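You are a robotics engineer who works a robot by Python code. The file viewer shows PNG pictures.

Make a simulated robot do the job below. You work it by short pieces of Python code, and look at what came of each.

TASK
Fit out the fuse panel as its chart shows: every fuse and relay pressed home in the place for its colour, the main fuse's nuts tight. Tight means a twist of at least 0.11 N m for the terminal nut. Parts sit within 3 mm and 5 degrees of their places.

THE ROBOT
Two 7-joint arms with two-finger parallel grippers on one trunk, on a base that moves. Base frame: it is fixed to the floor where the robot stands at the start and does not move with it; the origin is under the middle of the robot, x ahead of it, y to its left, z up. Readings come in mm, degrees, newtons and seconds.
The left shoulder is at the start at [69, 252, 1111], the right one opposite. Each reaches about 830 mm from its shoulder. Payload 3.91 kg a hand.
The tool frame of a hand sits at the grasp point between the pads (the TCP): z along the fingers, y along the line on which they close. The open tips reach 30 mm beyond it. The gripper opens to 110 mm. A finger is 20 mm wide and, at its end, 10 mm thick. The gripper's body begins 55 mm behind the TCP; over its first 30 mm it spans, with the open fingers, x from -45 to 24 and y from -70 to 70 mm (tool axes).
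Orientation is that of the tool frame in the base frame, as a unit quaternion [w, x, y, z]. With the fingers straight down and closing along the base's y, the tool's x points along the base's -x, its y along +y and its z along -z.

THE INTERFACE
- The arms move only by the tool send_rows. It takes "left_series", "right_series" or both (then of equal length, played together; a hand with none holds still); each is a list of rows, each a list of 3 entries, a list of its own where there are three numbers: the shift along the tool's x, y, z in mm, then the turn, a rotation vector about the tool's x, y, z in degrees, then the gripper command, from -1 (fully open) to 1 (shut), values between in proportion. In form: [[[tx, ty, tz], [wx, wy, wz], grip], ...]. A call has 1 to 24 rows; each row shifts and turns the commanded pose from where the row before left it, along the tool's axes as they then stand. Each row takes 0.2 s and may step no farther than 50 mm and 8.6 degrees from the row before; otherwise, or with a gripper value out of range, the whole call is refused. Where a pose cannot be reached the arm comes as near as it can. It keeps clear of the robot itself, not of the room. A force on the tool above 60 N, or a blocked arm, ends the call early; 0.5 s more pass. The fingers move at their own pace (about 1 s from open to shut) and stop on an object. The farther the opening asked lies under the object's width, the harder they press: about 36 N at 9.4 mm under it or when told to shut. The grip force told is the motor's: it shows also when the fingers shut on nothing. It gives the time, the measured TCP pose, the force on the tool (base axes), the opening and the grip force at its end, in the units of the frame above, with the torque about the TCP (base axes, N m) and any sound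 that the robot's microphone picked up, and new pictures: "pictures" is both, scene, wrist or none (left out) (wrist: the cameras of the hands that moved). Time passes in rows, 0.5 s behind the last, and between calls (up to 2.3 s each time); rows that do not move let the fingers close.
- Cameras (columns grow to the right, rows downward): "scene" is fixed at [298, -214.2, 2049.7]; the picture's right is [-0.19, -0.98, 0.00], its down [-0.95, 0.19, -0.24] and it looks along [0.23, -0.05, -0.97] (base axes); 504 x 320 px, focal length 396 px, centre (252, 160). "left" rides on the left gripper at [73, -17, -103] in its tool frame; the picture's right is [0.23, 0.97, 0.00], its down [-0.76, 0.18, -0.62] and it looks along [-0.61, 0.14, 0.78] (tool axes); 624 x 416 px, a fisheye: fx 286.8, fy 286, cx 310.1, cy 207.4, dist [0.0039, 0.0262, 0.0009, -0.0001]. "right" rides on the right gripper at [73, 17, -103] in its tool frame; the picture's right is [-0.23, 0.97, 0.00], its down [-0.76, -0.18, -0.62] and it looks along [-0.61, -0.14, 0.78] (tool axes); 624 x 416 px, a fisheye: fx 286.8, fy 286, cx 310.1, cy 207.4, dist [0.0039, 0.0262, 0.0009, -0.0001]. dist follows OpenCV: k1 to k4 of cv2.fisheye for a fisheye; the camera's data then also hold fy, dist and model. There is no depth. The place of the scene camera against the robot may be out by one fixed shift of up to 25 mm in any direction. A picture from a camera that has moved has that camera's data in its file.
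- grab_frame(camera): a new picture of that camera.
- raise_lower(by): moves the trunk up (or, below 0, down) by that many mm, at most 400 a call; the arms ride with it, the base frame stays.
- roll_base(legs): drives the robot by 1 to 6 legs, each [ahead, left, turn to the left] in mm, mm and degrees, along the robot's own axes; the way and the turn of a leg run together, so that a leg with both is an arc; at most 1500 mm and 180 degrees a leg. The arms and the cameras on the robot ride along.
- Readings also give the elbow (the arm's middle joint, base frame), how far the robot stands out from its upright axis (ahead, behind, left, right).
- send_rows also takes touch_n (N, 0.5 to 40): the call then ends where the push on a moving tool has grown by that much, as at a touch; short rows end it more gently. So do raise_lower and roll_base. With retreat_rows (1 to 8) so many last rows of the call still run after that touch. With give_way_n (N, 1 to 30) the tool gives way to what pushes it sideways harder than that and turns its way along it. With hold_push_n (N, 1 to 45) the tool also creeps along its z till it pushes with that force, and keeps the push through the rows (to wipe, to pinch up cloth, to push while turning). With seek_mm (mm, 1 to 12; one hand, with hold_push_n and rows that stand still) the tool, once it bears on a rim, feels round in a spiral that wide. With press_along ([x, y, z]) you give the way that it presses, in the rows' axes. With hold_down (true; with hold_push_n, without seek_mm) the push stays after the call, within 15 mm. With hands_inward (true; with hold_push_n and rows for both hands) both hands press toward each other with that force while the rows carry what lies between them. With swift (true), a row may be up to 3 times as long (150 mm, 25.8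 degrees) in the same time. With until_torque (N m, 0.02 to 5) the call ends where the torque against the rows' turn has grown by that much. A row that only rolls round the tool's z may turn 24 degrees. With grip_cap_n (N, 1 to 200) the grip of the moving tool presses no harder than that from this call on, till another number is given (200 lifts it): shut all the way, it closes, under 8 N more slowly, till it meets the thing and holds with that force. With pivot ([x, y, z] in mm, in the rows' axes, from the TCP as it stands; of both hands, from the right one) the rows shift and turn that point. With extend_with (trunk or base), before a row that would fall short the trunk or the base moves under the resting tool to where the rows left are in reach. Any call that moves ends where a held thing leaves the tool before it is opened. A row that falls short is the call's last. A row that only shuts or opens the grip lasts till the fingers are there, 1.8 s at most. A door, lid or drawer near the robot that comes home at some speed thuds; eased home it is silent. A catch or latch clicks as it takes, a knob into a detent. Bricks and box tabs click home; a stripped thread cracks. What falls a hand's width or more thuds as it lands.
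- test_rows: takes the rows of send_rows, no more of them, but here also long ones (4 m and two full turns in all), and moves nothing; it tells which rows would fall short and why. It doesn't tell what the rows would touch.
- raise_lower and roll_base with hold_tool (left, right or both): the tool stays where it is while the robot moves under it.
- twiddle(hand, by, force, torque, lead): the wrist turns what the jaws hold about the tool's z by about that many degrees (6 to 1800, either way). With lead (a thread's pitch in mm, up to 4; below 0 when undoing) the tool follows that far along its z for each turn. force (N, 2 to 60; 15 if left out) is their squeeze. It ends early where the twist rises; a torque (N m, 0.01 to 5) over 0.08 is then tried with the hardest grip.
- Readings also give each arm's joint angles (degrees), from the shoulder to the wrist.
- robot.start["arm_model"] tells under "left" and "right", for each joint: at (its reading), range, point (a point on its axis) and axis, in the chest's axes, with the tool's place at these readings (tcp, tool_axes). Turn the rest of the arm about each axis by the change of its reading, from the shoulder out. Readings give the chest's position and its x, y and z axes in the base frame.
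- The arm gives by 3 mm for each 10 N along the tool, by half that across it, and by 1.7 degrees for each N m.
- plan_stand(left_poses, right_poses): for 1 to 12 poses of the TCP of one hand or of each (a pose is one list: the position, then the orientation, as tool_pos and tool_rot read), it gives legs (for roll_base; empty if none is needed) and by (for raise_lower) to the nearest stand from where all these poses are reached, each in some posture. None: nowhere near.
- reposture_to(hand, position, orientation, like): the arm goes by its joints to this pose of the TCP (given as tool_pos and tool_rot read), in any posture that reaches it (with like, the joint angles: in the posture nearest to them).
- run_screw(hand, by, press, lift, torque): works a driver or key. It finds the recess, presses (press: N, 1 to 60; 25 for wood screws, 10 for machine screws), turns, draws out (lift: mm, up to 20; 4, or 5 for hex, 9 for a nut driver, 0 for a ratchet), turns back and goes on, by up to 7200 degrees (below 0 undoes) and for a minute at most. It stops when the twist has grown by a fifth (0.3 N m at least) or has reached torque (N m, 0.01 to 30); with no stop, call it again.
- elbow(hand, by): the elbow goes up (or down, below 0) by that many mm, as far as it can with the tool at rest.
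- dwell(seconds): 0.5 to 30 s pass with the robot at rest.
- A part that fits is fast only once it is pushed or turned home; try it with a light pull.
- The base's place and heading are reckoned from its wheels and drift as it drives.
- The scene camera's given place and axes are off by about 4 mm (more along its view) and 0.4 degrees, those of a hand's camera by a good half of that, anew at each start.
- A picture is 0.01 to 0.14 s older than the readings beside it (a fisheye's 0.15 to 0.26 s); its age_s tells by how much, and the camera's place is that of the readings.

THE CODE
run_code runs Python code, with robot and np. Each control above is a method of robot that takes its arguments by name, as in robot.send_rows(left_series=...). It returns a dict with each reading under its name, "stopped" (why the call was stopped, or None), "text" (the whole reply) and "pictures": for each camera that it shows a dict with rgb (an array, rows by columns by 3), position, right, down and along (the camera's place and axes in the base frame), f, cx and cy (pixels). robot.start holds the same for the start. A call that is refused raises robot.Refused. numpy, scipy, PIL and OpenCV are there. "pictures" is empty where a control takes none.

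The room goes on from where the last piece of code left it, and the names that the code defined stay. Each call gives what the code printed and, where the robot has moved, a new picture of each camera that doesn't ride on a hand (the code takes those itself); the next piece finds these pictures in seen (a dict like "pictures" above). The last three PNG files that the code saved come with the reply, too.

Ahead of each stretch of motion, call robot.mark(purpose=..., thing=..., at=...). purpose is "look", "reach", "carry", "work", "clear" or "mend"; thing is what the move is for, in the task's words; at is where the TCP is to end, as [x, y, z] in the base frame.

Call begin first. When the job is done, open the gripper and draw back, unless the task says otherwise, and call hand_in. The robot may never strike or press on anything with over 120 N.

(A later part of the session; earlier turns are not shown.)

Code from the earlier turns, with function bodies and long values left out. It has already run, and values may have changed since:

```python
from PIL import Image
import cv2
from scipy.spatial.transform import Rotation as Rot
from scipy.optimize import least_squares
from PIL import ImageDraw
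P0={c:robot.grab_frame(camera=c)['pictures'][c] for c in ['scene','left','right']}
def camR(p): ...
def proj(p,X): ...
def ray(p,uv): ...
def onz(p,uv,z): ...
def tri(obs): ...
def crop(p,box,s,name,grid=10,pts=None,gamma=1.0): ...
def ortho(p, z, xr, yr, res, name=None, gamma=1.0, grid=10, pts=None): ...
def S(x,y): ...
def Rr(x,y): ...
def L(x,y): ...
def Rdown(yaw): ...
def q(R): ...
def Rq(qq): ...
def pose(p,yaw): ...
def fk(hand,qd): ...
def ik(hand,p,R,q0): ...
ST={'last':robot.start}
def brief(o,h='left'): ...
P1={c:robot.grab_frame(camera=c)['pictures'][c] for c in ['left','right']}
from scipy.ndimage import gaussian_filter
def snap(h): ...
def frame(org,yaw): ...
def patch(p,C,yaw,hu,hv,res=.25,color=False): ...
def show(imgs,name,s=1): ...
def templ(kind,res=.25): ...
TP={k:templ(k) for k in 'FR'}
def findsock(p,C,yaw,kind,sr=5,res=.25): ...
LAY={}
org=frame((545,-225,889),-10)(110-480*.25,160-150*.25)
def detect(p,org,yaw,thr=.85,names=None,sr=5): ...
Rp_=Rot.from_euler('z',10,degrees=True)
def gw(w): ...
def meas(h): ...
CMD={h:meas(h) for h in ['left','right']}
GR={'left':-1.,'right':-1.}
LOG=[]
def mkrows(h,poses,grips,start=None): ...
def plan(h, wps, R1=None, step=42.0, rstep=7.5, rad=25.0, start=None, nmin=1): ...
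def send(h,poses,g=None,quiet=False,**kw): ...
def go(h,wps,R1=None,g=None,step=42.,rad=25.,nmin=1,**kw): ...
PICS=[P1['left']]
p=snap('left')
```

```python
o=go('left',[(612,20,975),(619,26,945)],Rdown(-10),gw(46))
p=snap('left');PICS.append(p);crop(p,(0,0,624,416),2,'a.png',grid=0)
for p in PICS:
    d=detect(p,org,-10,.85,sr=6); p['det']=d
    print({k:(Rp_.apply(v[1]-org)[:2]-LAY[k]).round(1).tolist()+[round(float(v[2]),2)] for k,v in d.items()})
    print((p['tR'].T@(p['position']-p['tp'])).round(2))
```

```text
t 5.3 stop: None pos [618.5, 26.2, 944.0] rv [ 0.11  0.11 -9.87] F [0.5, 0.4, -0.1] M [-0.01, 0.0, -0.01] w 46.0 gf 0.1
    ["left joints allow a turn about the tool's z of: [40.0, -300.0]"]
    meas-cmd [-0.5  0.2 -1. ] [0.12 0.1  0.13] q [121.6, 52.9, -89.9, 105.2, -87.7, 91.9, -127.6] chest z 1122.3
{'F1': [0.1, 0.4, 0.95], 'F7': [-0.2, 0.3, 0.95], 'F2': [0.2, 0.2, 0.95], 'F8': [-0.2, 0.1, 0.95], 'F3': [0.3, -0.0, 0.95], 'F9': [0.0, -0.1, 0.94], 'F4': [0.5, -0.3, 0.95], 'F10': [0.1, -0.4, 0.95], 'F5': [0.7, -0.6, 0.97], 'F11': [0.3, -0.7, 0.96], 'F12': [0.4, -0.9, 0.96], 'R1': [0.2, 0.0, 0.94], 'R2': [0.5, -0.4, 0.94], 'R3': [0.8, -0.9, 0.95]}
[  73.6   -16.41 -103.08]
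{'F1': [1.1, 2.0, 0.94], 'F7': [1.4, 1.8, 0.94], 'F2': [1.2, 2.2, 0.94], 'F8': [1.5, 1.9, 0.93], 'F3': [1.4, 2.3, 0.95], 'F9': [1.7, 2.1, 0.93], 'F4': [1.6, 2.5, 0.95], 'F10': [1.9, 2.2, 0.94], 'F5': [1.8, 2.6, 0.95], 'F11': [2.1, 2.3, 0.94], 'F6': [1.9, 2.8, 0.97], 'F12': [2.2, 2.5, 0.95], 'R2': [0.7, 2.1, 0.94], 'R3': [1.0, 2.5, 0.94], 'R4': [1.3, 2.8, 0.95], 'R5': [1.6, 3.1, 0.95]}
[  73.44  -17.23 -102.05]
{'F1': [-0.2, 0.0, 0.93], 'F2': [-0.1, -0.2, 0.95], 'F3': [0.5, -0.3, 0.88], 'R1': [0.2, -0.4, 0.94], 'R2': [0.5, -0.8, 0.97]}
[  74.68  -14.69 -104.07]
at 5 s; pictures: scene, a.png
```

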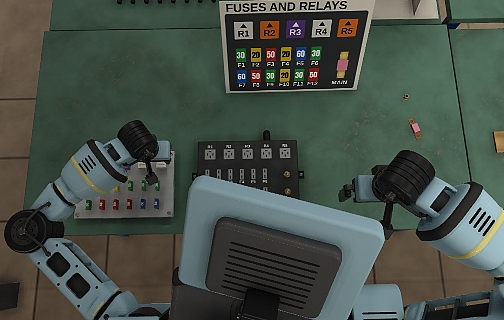

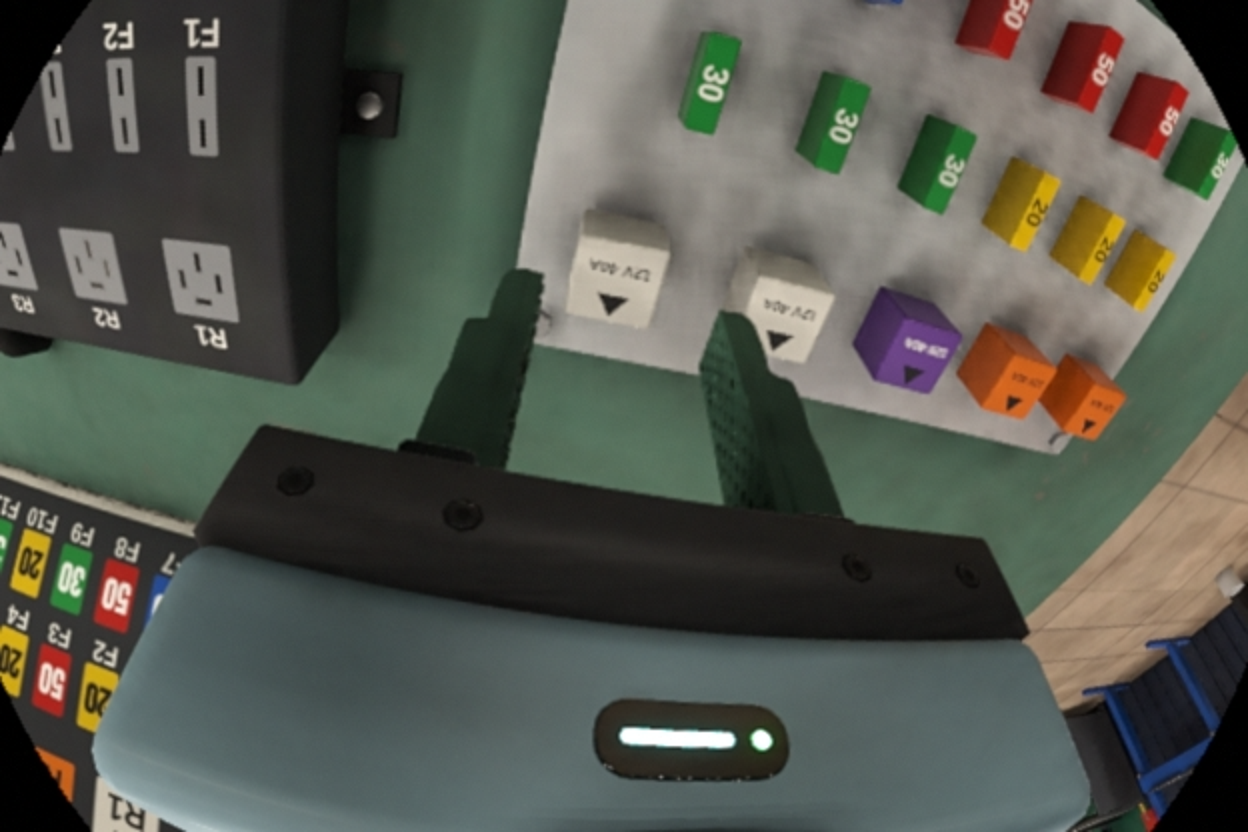

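```python
o=robot.grab_frame(camera='left'); print(o['text'],o['taken'])
p2=snap('left'); print(p['position'],p2['position'],p['right'],p2['right'],p['along'],p2['along'],p['age_s'],p2['age_s'])
d=detect(p2,org,-10,.85,sr=6); p2['det']=d
print({k:(d[k][0]-p['det'][k][0]).round(2).tolist() for k in d if k in p['det']})
print(ST['last']['text'])
o=robot.test_rows(left_series=[[[0,0,0],[0,0,0],GR['left']]]); print(o)
```

```text
taken 
[ 542.6   24.3 1048.2] [ 542.6   24.3 1048.2] [-0.0587  0.9983  0.0017] [-0.0587  0.9983  0.0017] [ 0.6211  0.0379 -0.7828] [ 0.6211  0.0379 -0.7828] 0.223 0.223
{'F1': [-0.0, -0.0], 'F2': [-0.0, 0.0], 'F3': [-0.0, 0.0], 'R1': [0.0, -0.0], 'R2': [0.0, 0.0]}
t: 5.3
left_tool_pos: [618.5, 26.2, 944.0]
left_tool_rot: [-0.001, 0.086, 0.996, 0.001]
left_contact_force: [0.5, 0.4, -0.1]
left_moment: [-0.01, 0.0, -0.01]
left_grip_width: 46.0
left_grasp_force: 0.1
left_joint angles: [121.6, 52.9, -89.9, 105.2, -87.7, 91.9, -127.6]
left_elbow: [450.6, 283.1, 1122.1]
right_tool_pos: [378.1, -468.0, 1202.3]
right_tool_rot: [0.0, 0.086, 0.996, 0.001]
right_contact_force: [1.1, -0.1, 0.6]
right_moment: [0.01, -0.02, -0.02]
right_grip_width: 110.2
right_grasp_force: 0.0
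right_joint angles: [19.9, 136.3, 43.2, 114.6, -37.1, 91.4, -132.5]
right_elbow: [121.9, -641.3, 1363.8]
left joints allow a turn about the tool's z of: [40.0, -300.0]
trunk travel left (down, up): [-375.0, 139.0]
robot x, y, heading: [77.0, -156.6, -9.9]
stands out: [556.0, 299.0, 567.0, 546.0]
chest position: [126.6, -167.1, 1122.3]
chest axes: [[0.8636, -0.15, -0.4814], [0.1711, 0.9852, 0.0001], [0.4743, -0.0824, 0.8765]]
{'stopped': None, 'text': 'every row is in reach', 'every row is in reach': '', 'pictures': {}}
at 5 s; pictures: scene
```

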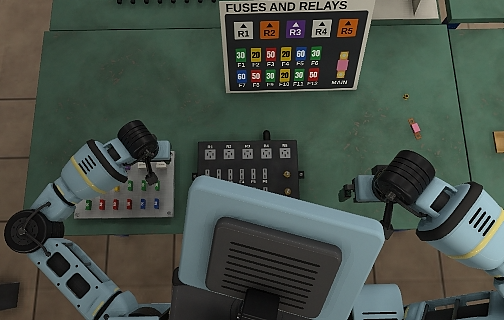

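```python
def withpose(p,x):
    R=Rot.from_rotvec(np.radians(x[3:6])).as_matrix()@camR(p)
    d=dict(p); d['position']=p['position']+x[:3]; d['right'],d['down'],d['along']=R.T; return d
allp=[P0['left'],P1['right']]+PICS
def lay(z):
    L_={}
    for i in range(6): L_[f'F{i+1}']=(0,-34.*i); L_[f'F{i+7}']=(-z[0],-34.*i)
    for i in range(5): L_[f'R{i+1}']=(z[1],-z[2]-z[3]*i)
    return L_
f0=frame(org,-10)
def res(x):
    L_=lay(x[:4]); r_=[]
    for i,p in enumerate(allp):
        xx=x[4+6*i:10+6*i]; pp=withpose(p,xx)
        ks=list(p['det']); r_.append(((proj(pp,[f0(*L_[k]) for k in ks])-np.array([p['det'][k][0] for k in ks]))/.1).ravel())
        r_.append(xx/np.array([5,5,5,.5,.5,.5]))
    return np.concatenate(r_)
o=least_squares(res,np.r_[56,62,7.5,56,np.zeros(6*len(allp))])
print(o.x[:4].round(2)); print(o.x[4:].reshape(-1,6).round(2)); print(np.sqrt(np.mean(o.fun**2)))
C=np.linalg.inv(o.jac.T@o.jac); print(np.sqrt(np.diag(C))[4:].reshape(-1,6).round(2))
crop(PICS[-1],(230,80,440,220),7,'a.png')
```

```text
[55.93 61.65  8.07 55.94]
[[-0.75  3.22 -1.57  0.15 -0.05 -0.35]
 [-2.8   2.73 -2.41  0.14  0.06 -0.2 ]
 [ 1.18 -1.6  -2.4   0.28  0.02 -0.12]
 [-1.55 -1.08  1.03 -0.01 -0.02 -0.29]
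 [ 2.27 -0.68 -1.14 -0.05  0.34 -0.46]]
0.39181316109350645
[[1.   0.69 1.12 0.11 0.12 0.06]
 [0.92 0.84 1.16 0.12 0.11 0.06]
 [0.99 1.08 0.57 0.15 0.15 0.05]
 [0.53 0.27 0.34 0.07 0.1  0.03]
 [0.46 0.26 0.62 0.13 0.13 0.07]]
at 5 s; pictures: a.png
```

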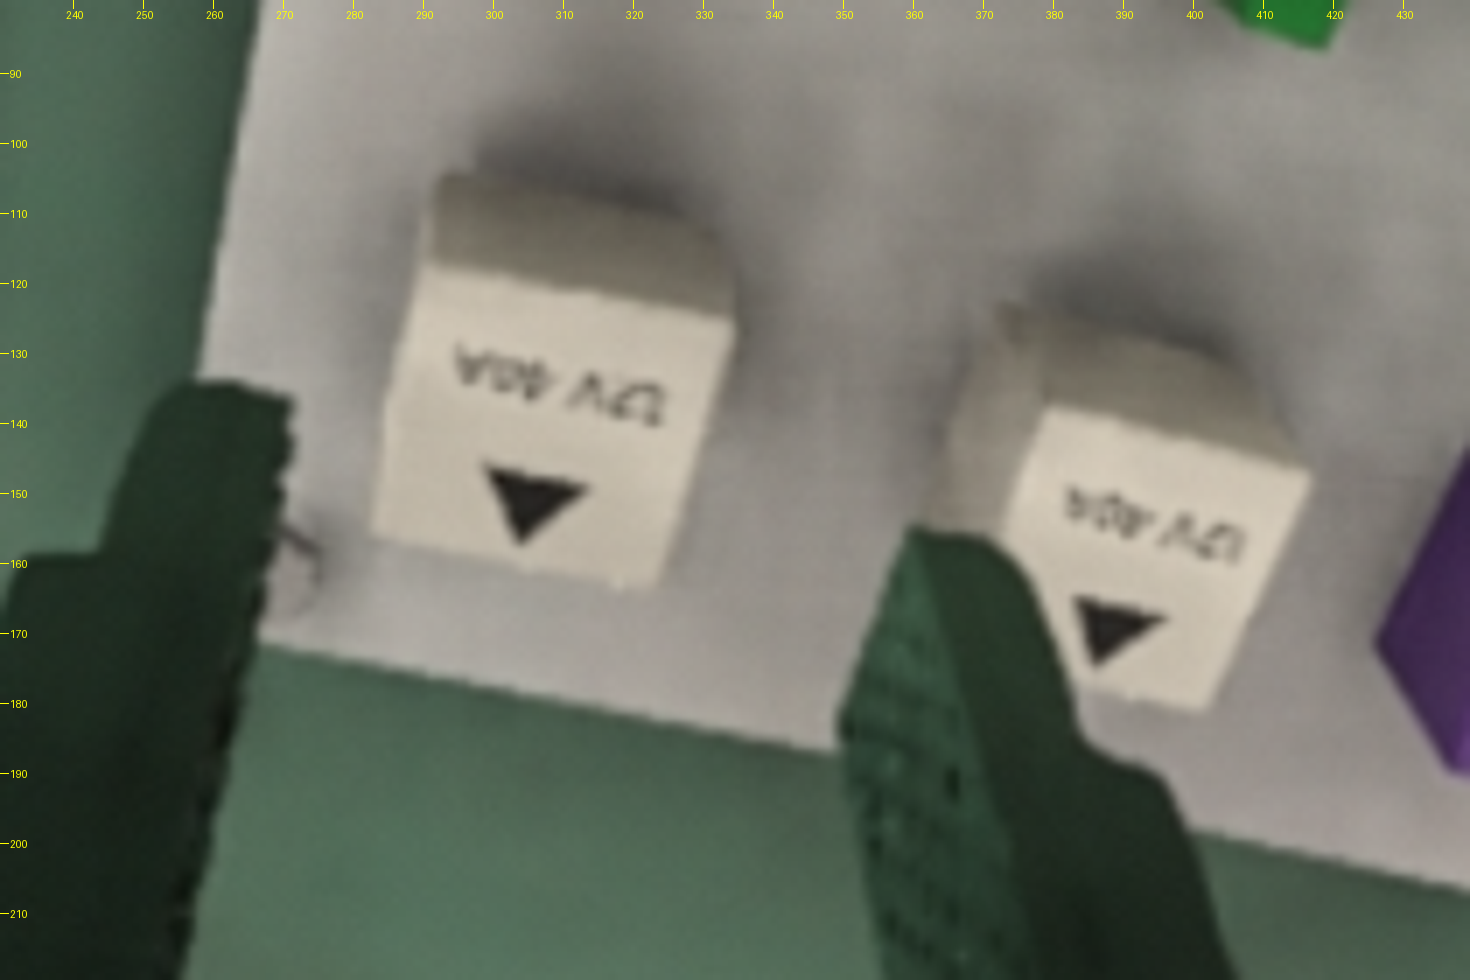

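```python
LAY=lay([56,61.7,8.0,56])
Ls=[P0['left']]+PICS
MR=Rot.from_matrix([p['tR'].T@camR(p) for p in Ls]).mean().as_matrix()
Mt=np.mean([p['tR'].T@(p['position']-p['tp']) for p in Ls],0); print(Mt,MR.T.round(4))
def toolcam(p,Mt_=None,MR_=None):
    d=dict(p); d['position']=np.array(MOUNT[p['hand']][0] if Mt_ is None else Mt_); d['right'],d['down'],d['along']=(MOUNT[p['hand']][1] if MR_ is None else MR_).T; return d
MOUNT={'left':(np.array([73.5,-16.7,-103.]),MR)}
p=PICS[-1]; tc=toolcam(p)
def C7(x,y): return (230+x/7-.5,80+y/7-.5)
for nm,uv in [('Rnear',C7(912,524)),('Rfar',C7(836,712)),('Lnear',C7(293,398))]:
    print(nm,onz(tc,uv,30).round(2))
cs=[C7(421,264),C7(737,319),C7(657,589),C7(368,535)]
for z in [55,58,60,62]:
    X=np.array([onz(tc,uv,z) for uv in cs]); print(z,X.mean(0).round(2),np.linalg.norm(X-np.roll(X,1,0),axis=1).round(2))
print(X.round(1))
t1=C7(522,545);t2=C7(1097,667)
for z in [55,58,60,62]: print(z,(onz(tc,t2,z)-onz(tc,t1,z)).round(2))
crop(PICS[0],(170,100,470,270),5,'a.png',gamma=.6)
```

```text
[  74.08864473  -16.17264663 -103.1786628 ] [[ 2.285e-01  9.735e-01 -6.000e-04]
 [-7.616e-01  1.783e-01 -6.230e-01]
 [-6.064e-01  1.428e-01  7.822e-01]]
Rnear [11.19 24.87 30.  ]
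Rfar [-6.47 24.38 30.  ]
Lnear [ 10.78 -22.03  30.  ]
55 [ 0.65 -1.15 55.  ] [26.38 26.8  27.18 26.48]
58 [-0.73 -0.86 58.  ] [26.88 27.31 27.7  26.98]
60 [-1.65 -0.66 60.  ] [27.22 27.65 28.04 27.31]
62 [-2.57 -0.47 62.  ] [27.55 27.99 28.38 27.65]
[[ 10.8 -14.6  62. ]
 [ 12.   13.4  62. ]
 [-16.4  13.5  62. ]
 [-16.8 -14.2  62. ]]
55 [ 0.36 55.57 -0.  ]
58 [ 0.37 56.63  0.  ]
60 [ 0.37 57.33  0.  ]
62 [ 0.38 58.03  0.  ]
at 5 s; pictures: a.png
```

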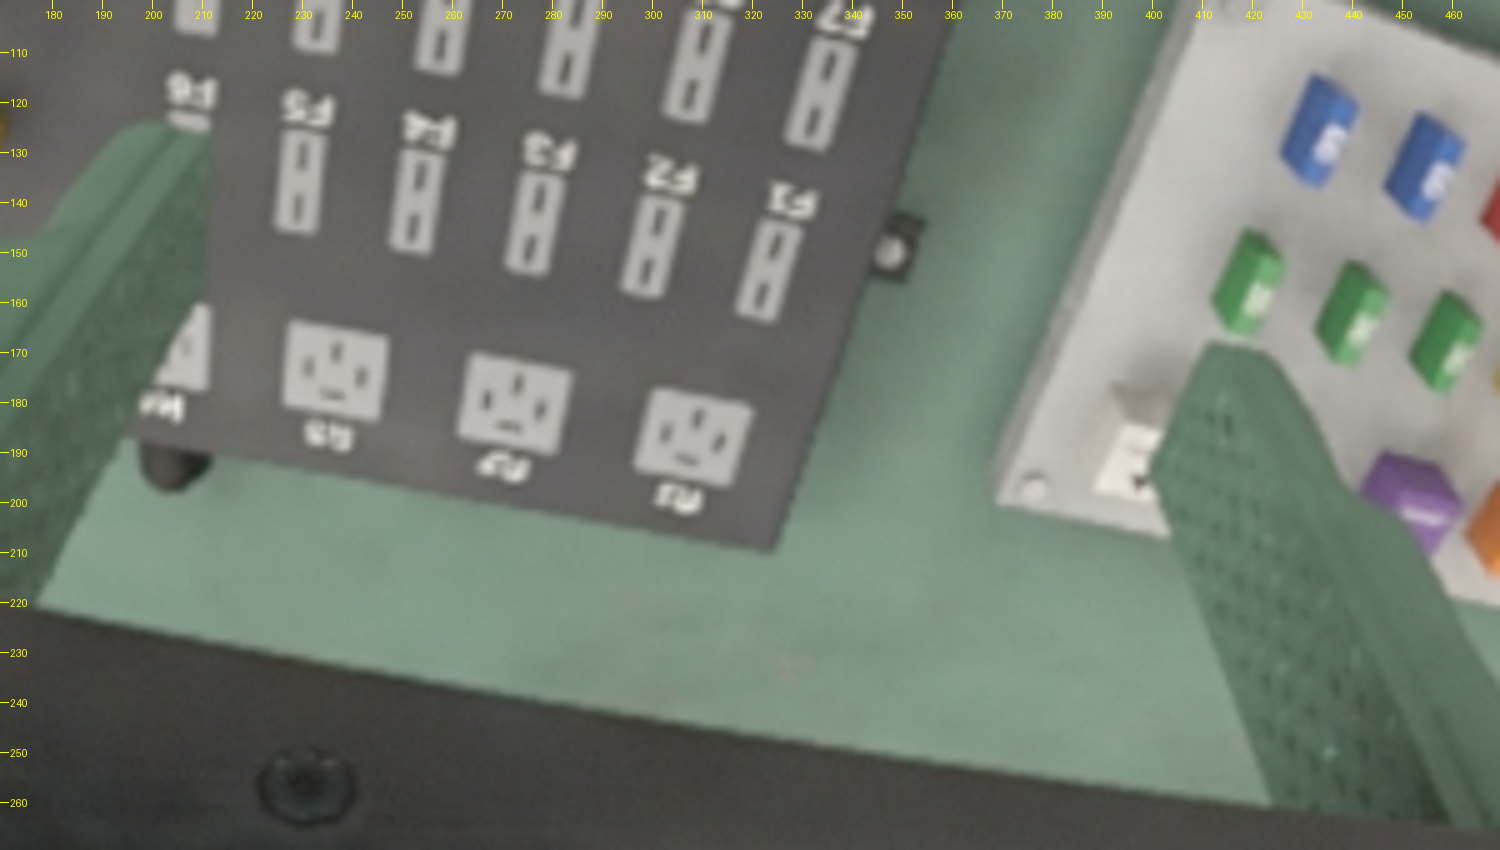

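```python
def cr(p,box,s,gamma=.6):
    rgb=(255*(p['rgb']/255.)**gamma).astype(np.uint8)
    return np.array(Image.fromarray(rgb).crop(box).resize(((box[2]-box[0])*s,(box[3]-box[1])*s),Image.BICUBIC))
show([cr(P0['left'],(185,115,225,175),10),cr(P1['left'],(185,115,225,175),10),cr(P0['left'],(390,160,430,220),10),cr(P1['left'],(390,160,430,220),10)],'a.png')
show([cr(PICS[1],(245,125,285,185),10),cr(PICS[2],(245,125,285,185),10),cr(PICS[1],(340,145,380,205),10),cr(PICS[2],(340,145,380,205),10)],'b.png')
```

```text
at 5 s; pictures: a.png, b.png
```

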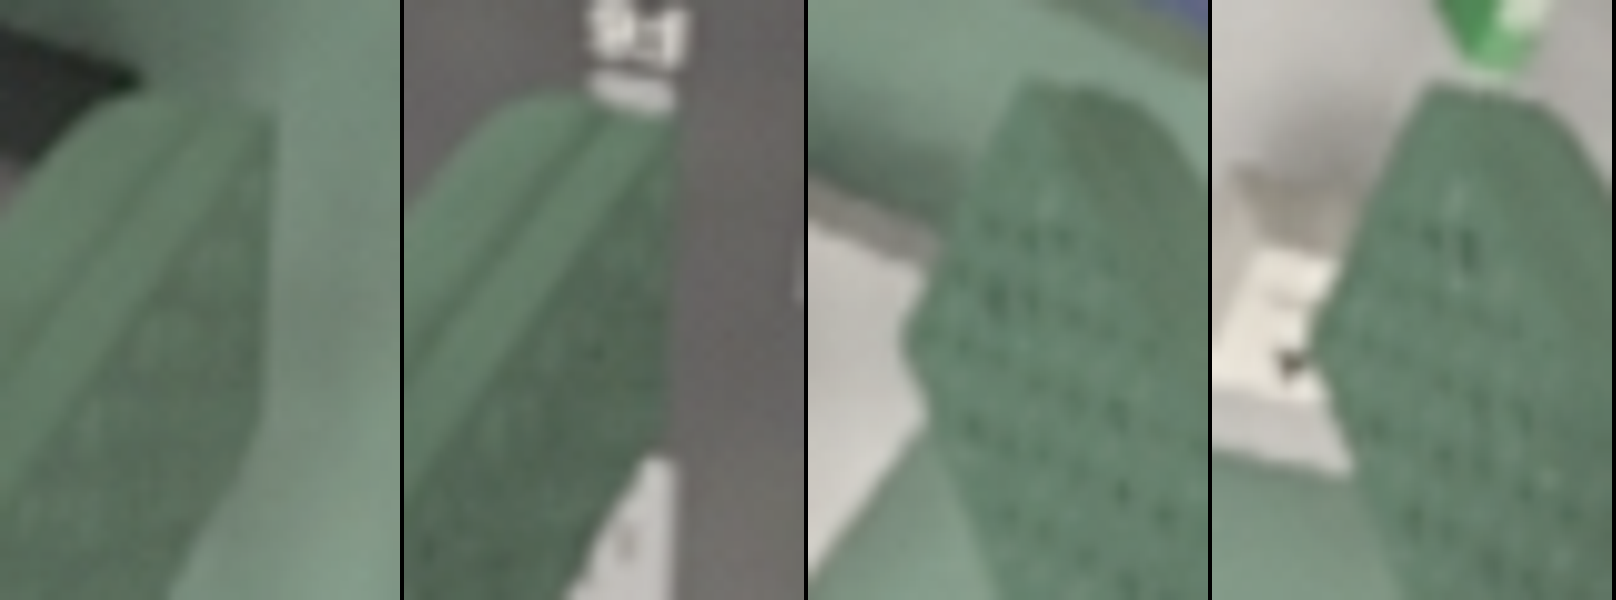

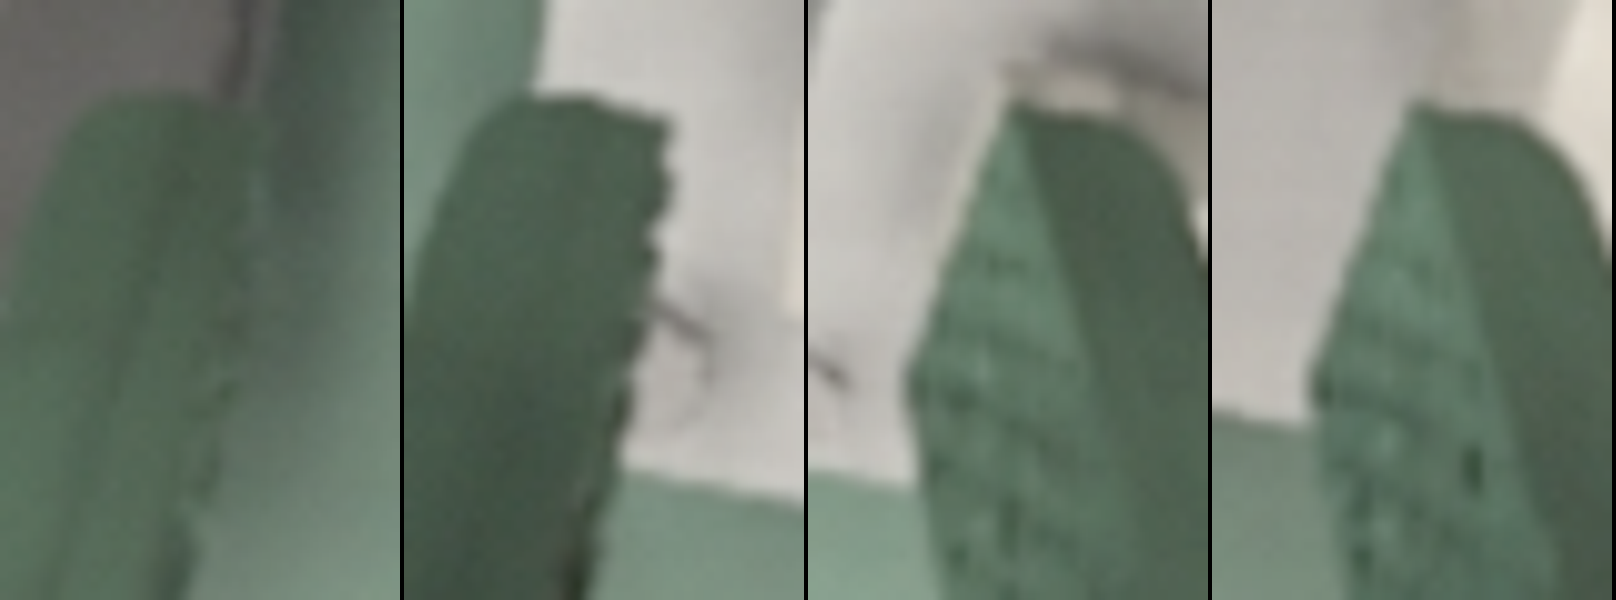

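```python
def Z(b,k,x,y): return (b[0]+(x-404*k)/10-.5,b[1]+y/10-.5)
tips=[(110,-1,1,Z((185,115),0,278,118)),(110,-1,-1,Z((185,115),0,265,425)),(110,1,1,Z((390,160),3,1428,82)),(110,1,-1,Z((390,160),3,1305,343)),
(46,-1,1,Z((245,125),1,672,119)),(46,1,1,Z((340,145),3,1416,100)),(46,1,-1,Z((340,145),3,1306,380))]
for w,sy,sx,uv in tips: print(w,sy,sx,onz(tc,uv,30).round(2))
def res(x):
    t=toolcam(p,x[:3],Rot.from_rotvec(np.radians(x[5:8])).as_matrix()@MR)
    return np.r_[np.concatenate([(proj(t,[sx*x[3],sy*(w/2+x[4]),30])[0]-uv)/.3 for w,sy,sx,uv in tips]),x[5:8]/.25]
o=least_squares(res,np.r_[73,-17,-103,9,0,0,0,0]); print(o.x.round(2),o.fun.round(1))
```

```text
110 -1 1 [ 10.67 -53.14  30.  ]
110 -1 -1 [ -7.72 -52.86  30.  ]
110 1 1 [10.85 55.94 30.  ]
110 1 -1 [-7.68 56.16 30.  ]
46 -1 1 [ 10.75 -22.06  30.  ]
46 1 1 [11.12 24.96 30.  ]
46 1 -1 [-7.3  24.62 30.  ]
[ 7.4150e+01 -1.8380e+01 -1.0691e+02  9.5000e+00  1.1100e+00  5.0000e-02
 -4.0000e-02  1.5000e-01] [ 0.5 -0.4 -0.9 -0.2  0.3 -0.6 -0.4 -1.1  0.4 -0.2 -1.1  1.   1.1  1.5
  0.2 -0.2  0.6]
at 5 s; pictures: none, as the robot has not moved
```

```python
MOUNT['left']=(np.array([73.6,-18.3,-105.9]),Rot.from_rotvec(np.radians([.05,-.04,.15])).as_matrix()@MR)
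RD=Rdown(-9.75)
def tool2base(h,d): return CMD[h][0]+CMD[h][1].apply(d)
T=tool2base('left',[-1.2,-2.35,45]); print(T)
robot.mark(purpose='reach',thing='white relay',at=T.tolist())
o=go('left',[T+[0,0,30],T],RD,gw(40),step=25,nmin=3)
pa=snap('left')
o=send('left',[CMD['left']],1.0)
pb=snap('left')
show([cr(pa,(230,80,410,240),4,.8),cr(pb,(230,80,410,240),4,.8)],'a.png')
```

```text
[619.77369609  23.47732397 900.        ]
t 6.2 stop: None pos [619.5, 22.1, 901.1] rv [ 0.    0.11 -9.87] F [0.2, -0.2, -1.0] M [0.02, 0.05, 0.0] w 40.1 gf 0.0
    ["left joints allow a turn about the tool's z of: [40.0, -300.0]"]
    meas-cmd [-0.27 -1.38  1.1 ] [ 0.01  0.11 -0.12] q [120.0, 52.4, -93.9, 105.2, -90.4, 86.8, -127.1] chest z 1117.6
t 6.8 stop: None pos [619.6, 22.0, 900.8] rv [ 0.    0.11 -9.87] F [0.5, 0.0, -0.1] M [-0.01, 0.0, 0.01] w 26.9 gf 36.1
    ["left joints allow a turn about the tool's z of: [40.0, -300.0]"]
    meas-cmd [-0.17 -1.48  0.8 ] [ 0.01  0.11 -0.12] q [119.9, 52.4, -93.9, 105.3, -90.4, 86.8, -127.1] chest z 1117.7
at 7 s; pictures: scene, a.png
```

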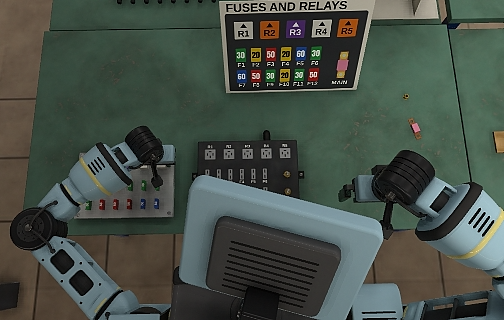

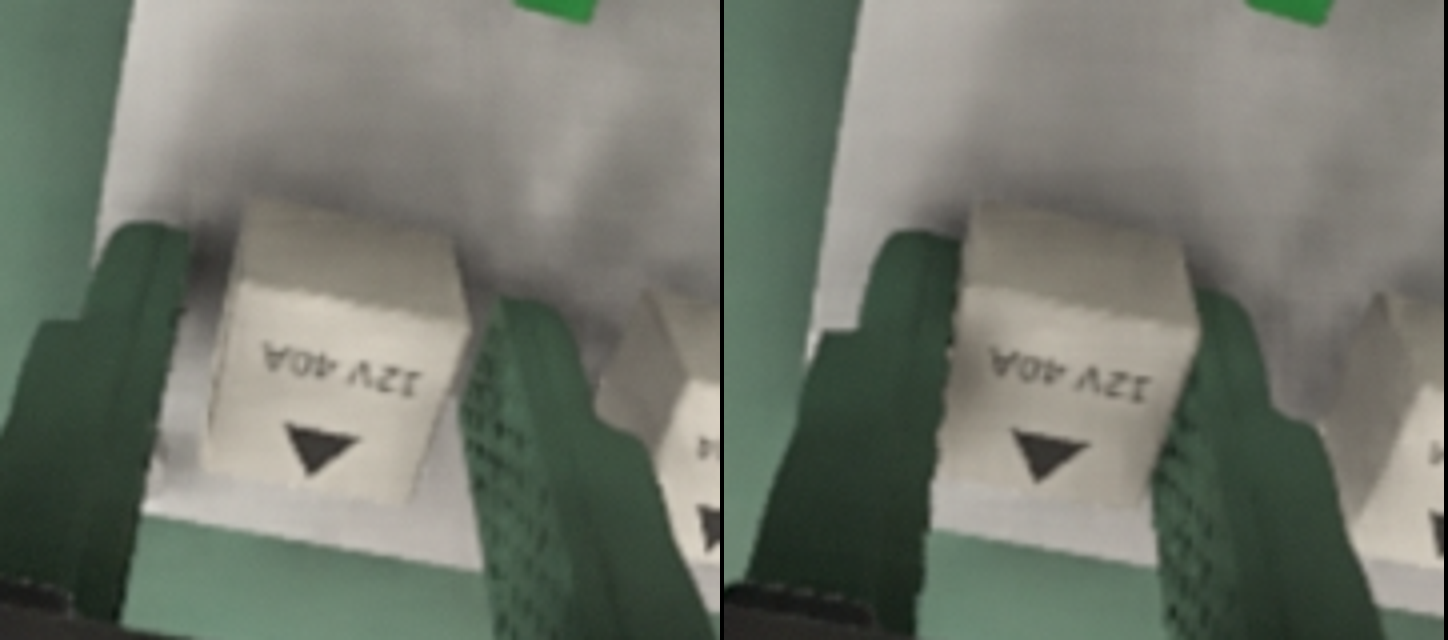

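```python
def cmdcam(p,pose=None):
    P,R=pose or p['cmd']; Mt_,MR_=MOUNT[p['hand']]
    d=dict(p); d['position']=P+R.apply(Mt_); d['right'],d['down'],d['along']=(R.as_matrix()@MR_).T; return d
_snap0=snap
def snap(h):
    p=_snap0(h); p['cmd']=(CMD[h][0].copy(),CMD[h][1]); return p
PICS[0]['cmd']=(PICS[0]['tp'],Rot.from_matrix(PICS[0]['tR'])); PICS[1]['cmd']=(np.array([545.,-40,1030]),Rdown(-10)); PICS[2]['cmd']=(np.array([619.,26,945]),Rdown(-10))
PAN={'left':np.array([556.,-103,888,-9.75])}
def fitpanel(p,names=None,sr=6,thr=.88,verbose=True,tilt=.2):
    c=cmdcam(p); x0=PAN[p['hand']]
    d=detect(c,x0[:3],x0[3],thr,names,sr); ks=list(d)
    if len(ks)<2: print('too few sockets',ks); return None
    uv=np.array([d[k][0] for k in ks]); LL=np.array([list(LAY[k])+[0] for k in ks])
    def pts(x,LL): return x[:3]+(Rot.from_rotvec(np.radians([x[4],x[5],0]))*Rot.from_euler('z',x[3],degrees=True)).apply(LL)
    def res(x): return np.r_[((proj(c,pts(x,LL))-uv)/.15).ravel(),x[4:6]/tilt,(x[:3]-x0[:3])/4,(x[3]-x0[3])/.6]
    o=least_squares(res,np.r_[x0,0,0],loss='soft_l1')
    if verbose: print('panel',o.x.round(2),'n',ks,'rms px',(.15*np.sqrt(np.mean(o.fun[:2*len(ks)]**2))).round(2))
    return o.x,(lambda k:pts(o.x,np.array(list(LAY[k])+[0])))
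for p in PICS: x,fs=fitpanel(p); print(fs('R1').round(2))
PAN['left']=x[:4].copy()
Hh=fs('R1'); Hh[2]=957
robot.mark(purpose='carry',thing='white relay to R1',at=[Hh[0],Hh[1],929])
P_=CMD['left'][0]
ps=plan('left',[[P_[0],P_[1],980],[Hh[0],Hh[1],980],Hh],RD,step=36,rad=30); ps+=[ps[-1]]*2
o=send('left',ps)
ph=snap('left');crop(ph,(0,0,624,416),2,'a.png',grid=0); crop(ph,(250,90,400,230),7,'b.png',gamma=.8)
x,fs=fitpanel(ph); print(fs('R1').round(2))
```

```text
panel [ 5.5559e+02 -1.0495e+02  8.9453e+02 -9.8800e+00 -2.2000e-01 -4.0000e-02] n ['F1', 'F7', 'F2', 'F8', 'F3', 'F9', 'F4', 'F10', 'F5', 'F11', 'F12', 'R1', 'R2', 'R3'] rms px 0.03
[ 615.   -123.42  894.64]
panel [ 5.5750e+02 -1.0445e+02  8.9241e+02 -1.0060e+01 -1.1000e-01 -1.5000e-01] n ['F1', 'F7', 'F2', 'F8', 'F3', 'F9', 'F4', 'F10', 'F5', 'F11', 'F6', 'F12', 'R2', 'R3', 'R4'] rms px 0.04
[ 616.85 -123.1   892.59]
too few sockets []
Traceback (most recent call last):
  File "code22", line 20, in <module>
    for p in PICS: x,fs=fitpanel(p); print(fs('R1').round(2))
                   ^^^^
TypeError: cannot unpack non-iterable NoneType object
at 7 s; pictures: none, as the robot has not moved
```

```python
PAN={'left':np.array([556.5,-104.5,892.,-9.9])}
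for p in PICS: x,fs=fitpanel(p); print(fs('R1').round(2))
PAN['left']=x[:4].copy()
Hh=fs('R1'); Hh[2]=957
robot.mark(purpose='carry',thing='white relay to R1',at=[Hh[0],Hh[1],929])
P_=CMD['left'][0]
ps=plan('left',[[P_[0],P_[1],980],[Hh[0],Hh[1],980],Hh],RD,step=36,rad=30); ps+=[ps[-1]]*2
o=send('left',ps)
ph=snap('left');crop(ph,(0,0,624,416),2,'a.png',grid=0); crop(ph,(250,90,400,230),7,'b.png',gamma=.8)
x,fs=fitpanel(ph); print(fs('R1').round(2))
```

```text
panel [ 5.5563e+02 -1.0496e+02  8.9450e+02 -9.8800e+00 -2.2000e-01 -1.0000e-02] n ['F1', 'F7', 'F2', 'F8', 'F3', 'F9', 'F4', 'F10', 'F5', 'F11', 'F12', 'R1', 'R2', 'R3'] rms px 0.03
[ 615.05 -123.43  894.59]
panel [ 5.5756e+02 -1.0447e+02  8.9239e+02 -1.0060e+01 -1.0000e-01 -1.2000e-01] n ['F1', 'F7', 'F2', 'F8', 'F3', 'F9', 'F4', 'F10', 'F5', 'F11', 'F6', 'F12', 'R2', 'R3', 'R4', 'R5'] rms px 0.04
[ 616.92 -123.13  892.55]
panel [ 5.5641e+02 -1.0523e+02  8.9358e+02 -1.0040e+01  0.0000e+00 -1.9000e-01] n ['F1', 'F2', 'R1', 'R2'] rms px 0.05
[ 615.77 -123.86  893.78]
t 9.2 stop: None pos [614.5, -124.9, 954.6] rv [ 0.    0.11 -9.87] F [-0.6, -0.3, -0.6] M [-0.01, -0.02, -0.05] w 26.9 gf 36.0
    ["left joints allow a turn about the tool's z of: [50.0, -290.0]"]
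    meas-cmd [-1.27 -1.04 -2.4 ] [ 0.01  0.11 -0.12] q [123.6, 29.9, -90.6, 95.3, -85.7, 91.4, -114.5] chest z 1121.9
panel [ 5.5685e+02 -1.0568e+02  8.9659e+02 -9.7500e+00 -3.0000e-02 -8.0000e-02] n ['F1', 'F2', 'R2', 'R3', 'R4', 'R5'] rms px 0.07
[ 616.31 -124.01  896.68]
at 9 s; pictures: scene, a.png, b.png
```

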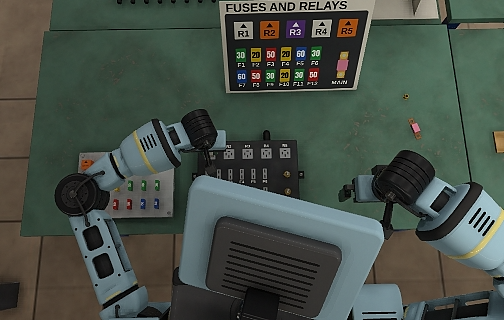

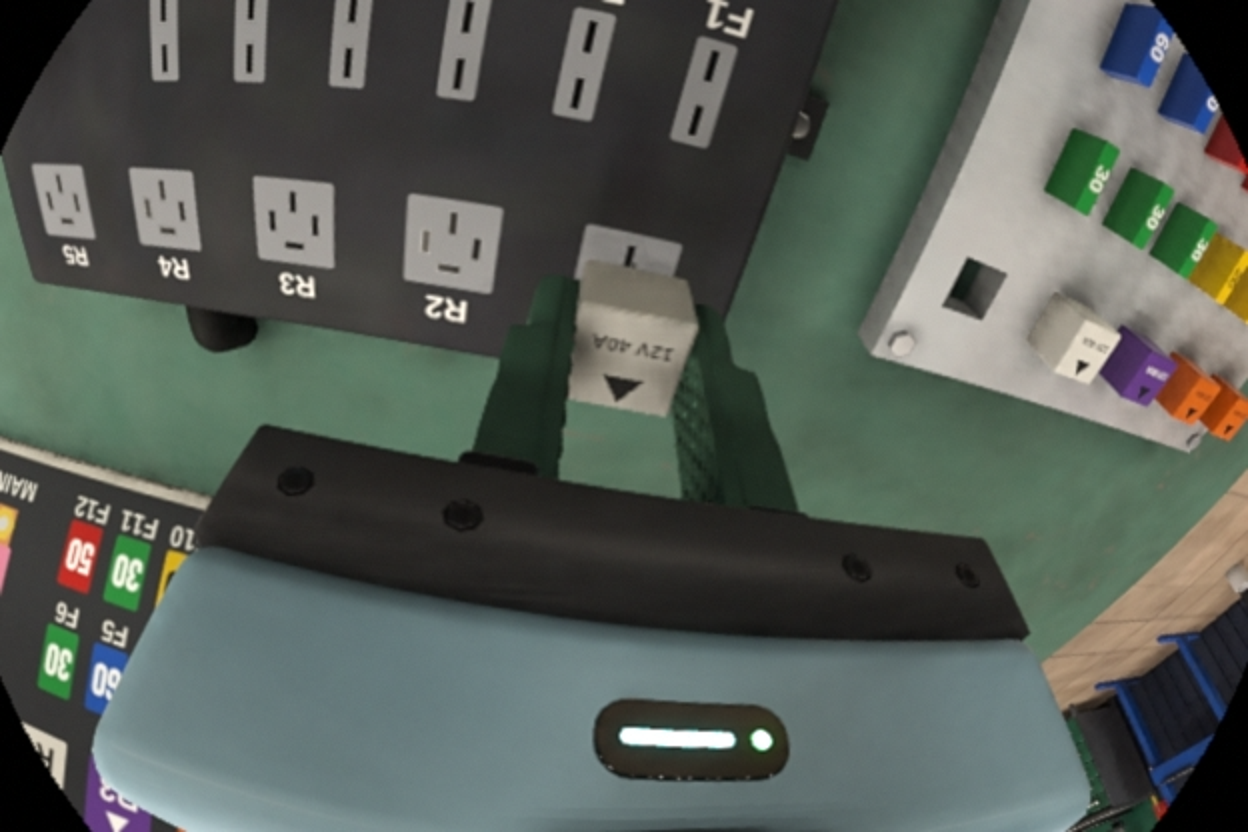

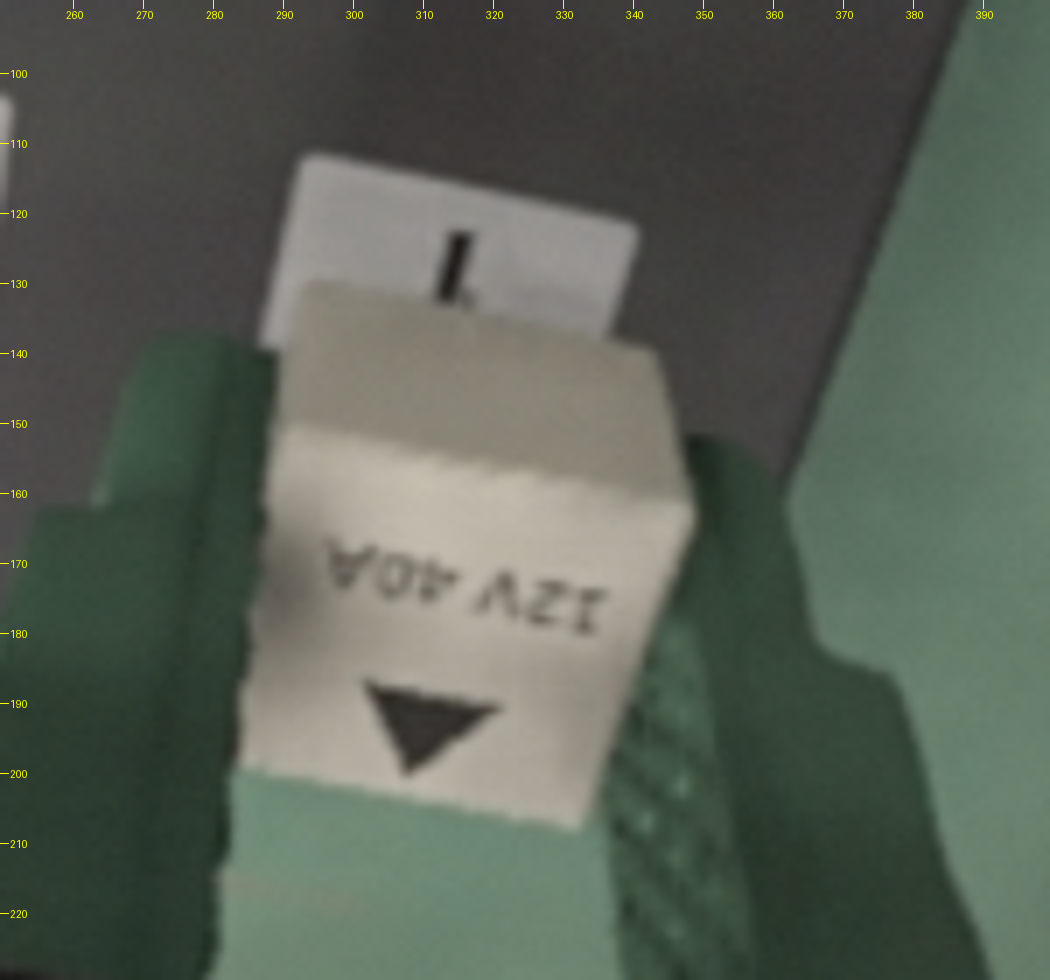

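```python
from scipy.ndimage import map_coordinates
def boxpts(x,size,loc):
    # x: top-face centre + rotvec(deg) in the tool frame (z down); loc: points in units of half sizes, z 0..1
    return x[:3]+Rot.from_rotvec(np.radians(x[3:6])).apply(np.array(loc)*np.array([size[0]/2,size[1]/2,size[2]]))
EDG={'nt':((1,-1,0),(1,1,0)),'ft':((-1,-1,0),(-1,1,0)),'rt':((1,1,0),(-1,1,0)),'lt':((1,-1,0),(-1,-1,0)),'nb':((1,-1,1),(1,1,1)),
     'nr':((1,1,0),(1,1,1)),'nl':((1,-1,0),(1,-1,1)),'lb':((1,-1,1),(-1,-1,1)),'rb':((1,1,1),(-1,1,1)),'fl':((-1,-1,0),(-1,-1,1)),'fr':((-1,1,0),(-1,1,1))}
def fitbox(p,x0,size,edges,prior=(5,5,5,.3,3,.3),freesize=False,ranges=(5,3,2,1.5),name=None,verbose=True,n=12):
    t=toolcam(p); img=gaussian_filter(np.sqrt(p['rgb'].astype(float)+8),(.6,.6,0))
    x=np.r_[x0,size].astype(float); xi=x.copy()
    for sr in ranges:
        LOC=[];UV=[];NN=[]
        for e in edges:
            a,b=map(np.array,EDG[e]); ts=np.linspace(.15,.85,n)
            loc=a+ts[:,None]*(b-a); uv=proj(t,boxpts(x,x[6:],loc)); uv2=proj(t,boxpts(x,x[6:],loc+.01*(b-a)))
            d=uv2-uv; d/=np.linalg.norm(d,axis=1)[:,None]; nn=np.c_[-d[:,1],d[:,0]]
            ss=np.arange(-sr-.5,sr+.51,.25)
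            prof=np.zeros((n,len(ss),3))
            for dt in (-.7,0,.7):
                Q=uv[:,None]+ss[None,:,None]*nn[:,None]+dt*d[:,None]
                prof+=np.stack([map_coordinates(img[...,c],[Q[...,1],Q[...,0]],order=3,prefilter=False) for c in range(3)],-1)
            g=np.linalg.norm(prof[:,2:]-prof[:,:-2],axis=2); s2=ss[1:-1]
            g=gaussian_filter(g,(1.0,0),mode='nearest')
            for i in range(n):
                j=g[i].argmax()
                if j in(0,len(s2)-1) or g[i,j]<.25: continue
                dj=.5*(g[i,j-1]-g[i,j+1])/(g[i,j-1]-2*g[i,j]+g[i,j+1])
                LOC.append(loc[i]);UV.append(uv[i]+(s2[j]+dj*.25)*nn[i]);NN.append(nn[i])
        LOC,UV,NN=map(np.array,(LOC,UV,NN))
        sp=np.r_[prior,(freesize if freesize is not False else (1e-3,)*3)]
        def res(y): return np.r_[((proj(t,boxpts(y,y[6:],LOC))-UV)*NN).sum(1)/.3,(y-xi)/sp]
        o=least_squares(res,x,loss='soft_l1'); x=o.x
    rr=o.fun[:len(LOC)]*.3
    if verbose: print('box',x.round(2).tolist(),'n',len(LOC),'/',n*len(edges),'med',np.median(abs(rr)).round(2),'bottom',boxpts(x,x[6:],(0,0,1)).round(2))
    if name:
        c=proj(t,boxpts(x,x[6:],(0,0,.3)))[0].astype(int); b=(c[0]-50,c[1]-50,c[0]+50,c[1]+50); s_=6
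        im=Image.fromarray(cr(p,b,s_,.8)); d=ImageDraw.Draw(im)
        for e in edges:
            uv=(proj(t,boxpts(x,x[6:],EDG[e]))-b[:2]+.5)*s_; d.line(uv.ravel().tolist(),fill='cyan')
        for u in (UV-b[:2]+.5)*s_: d.ellipse([u[0]-1,u[1]-1,u[0]+1,u[1]+1],fill='red')
        p['vis']=np.array(im)
        if name is not True: im.save(name)
    return x,np.median(abs(rr)),len(LOC)/(n*len(edges))
ER=['nt','ft','rt','nb','nr','nl']
xb,_,_=fitbox(ph,[0,0,10,0,0,0],(28,28,25),ER,name='a.png')
xb2,_,_=fitbox(ph,xb[:6],(28,28,25),ER,prior=(5,5,5,.3,.1,.3),freesize=(2,1e-3,3),name='b.png')
xb3,_,_=fitbox(pb,xb[:6],(28,28,25),ER)
xb4,_,_=fitbox(PICS[2],[-1,-2.3,56,0,0,0],(28,28,25),ER+['lt'],prior=(5,5,5,.3,.3,3),name='c.png')
```

```text
box [0.36, -0.3, 9.1, 0.11, -0.01, -0.37, 28.0, 28.0, 25.0] n 65 / 72 med 0.12 bottom [ 0.36 -0.35 34.1 ]
box [4.8, -2.19, 2.17, 0.16, -0.02, -0.25, 26.21, 28.0, 23.45] n 67 / 72 med 0.09 bottom [ 4.79 -2.25 25.61]
box [0.44, -0.34, 8.56, -0.11, -0.37, -0.43, 28.0, 28.0, 25.0] n 65 / 72 med 0.16 bottom [ 0.28 -0.29 33.56]
box [-2.43, -2.59, 58.33, -0.93, 0.03, 0.05, 28.0, 28.0, 25.0] n 77 / 84 med 0.18 bottom [-2.42 -2.18 83.33]
at 9 s; pictures: a.png, b.png, c.png
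```

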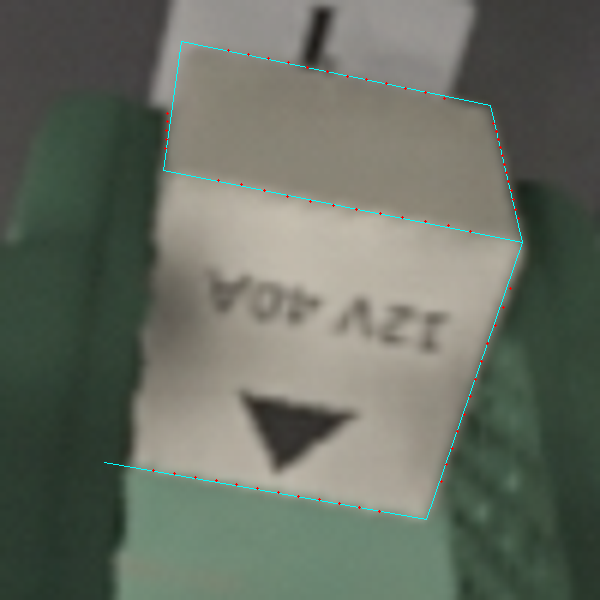

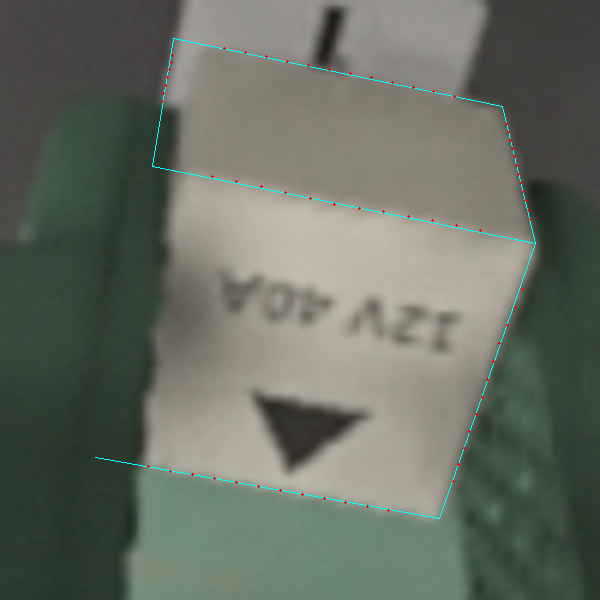

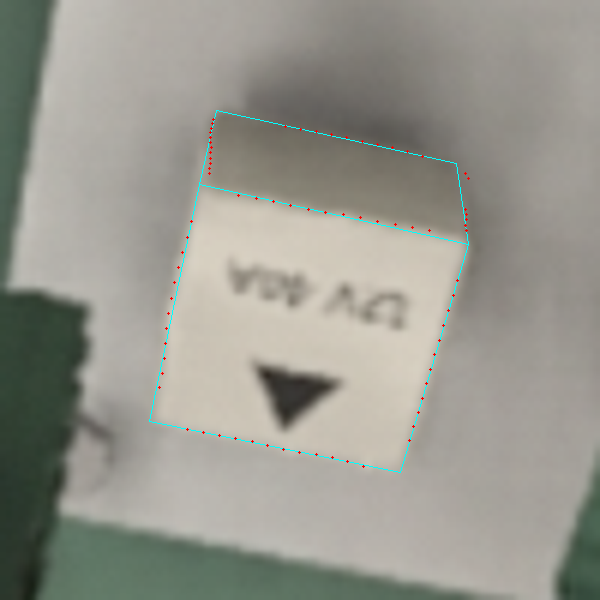

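```python
def seatpos(h,sock,xb):
    b=boxpts(xb,xb[6:],(0,0,1)); return sock-CMD[h][1].apply(b)
Sx=seatpos('left',fs('R1'),xb); print(Sx)
robot.mark(purpose='work',thing='press white relay into R1',at=Sx.tolist())
m0=meas('left')[0]-CMD['left'][0]
ps=[(Sx+[0,0,dz],RD) for dz in (20,16,13,10,7,4,1,-1)]
o=send('left',ps,touch_n=8)
print('height over seat',(meas('left')[0]-m0-Sx).round(1))
pi_=snap('left'); crop(pi_,(200,40,440,240),5,'a.png',gamma=.8)
```

```text
[ 616.72022355 -123.72312345  930.77810598]
t 11.6 stop: stopped in row 8 (left hand): the force on the tool changed by as much as was asked; the commanded pose now lies on the row's line, as far along as the tool got pos [617.7, -124.7, 932.5] rv [-0.11  0.11 -9.87] F [-0.5, -1.8, -0.4] M [-0.08, 0.04, 0.0] w 26.9 gf 36.0
    ["left joints allow a turn about the tool's z of: [50.0, -290.0]", "stopped in row 8 (left hand): the force on the tool changed by as much as was asked; the commanded pose now lies on the row's line, as far along as the tool got"]
    meas-cmd [ 0.98 -0.98  2.72] [-0.1   0.12 -0.12] q [121.5, 30.0, -91.4, 95.1, -87.7, 89.6, -114.8] chest z 1121.9
height over seat [2.2 0.1 4.1]
at 12 s; pictures: scene, a.png
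```

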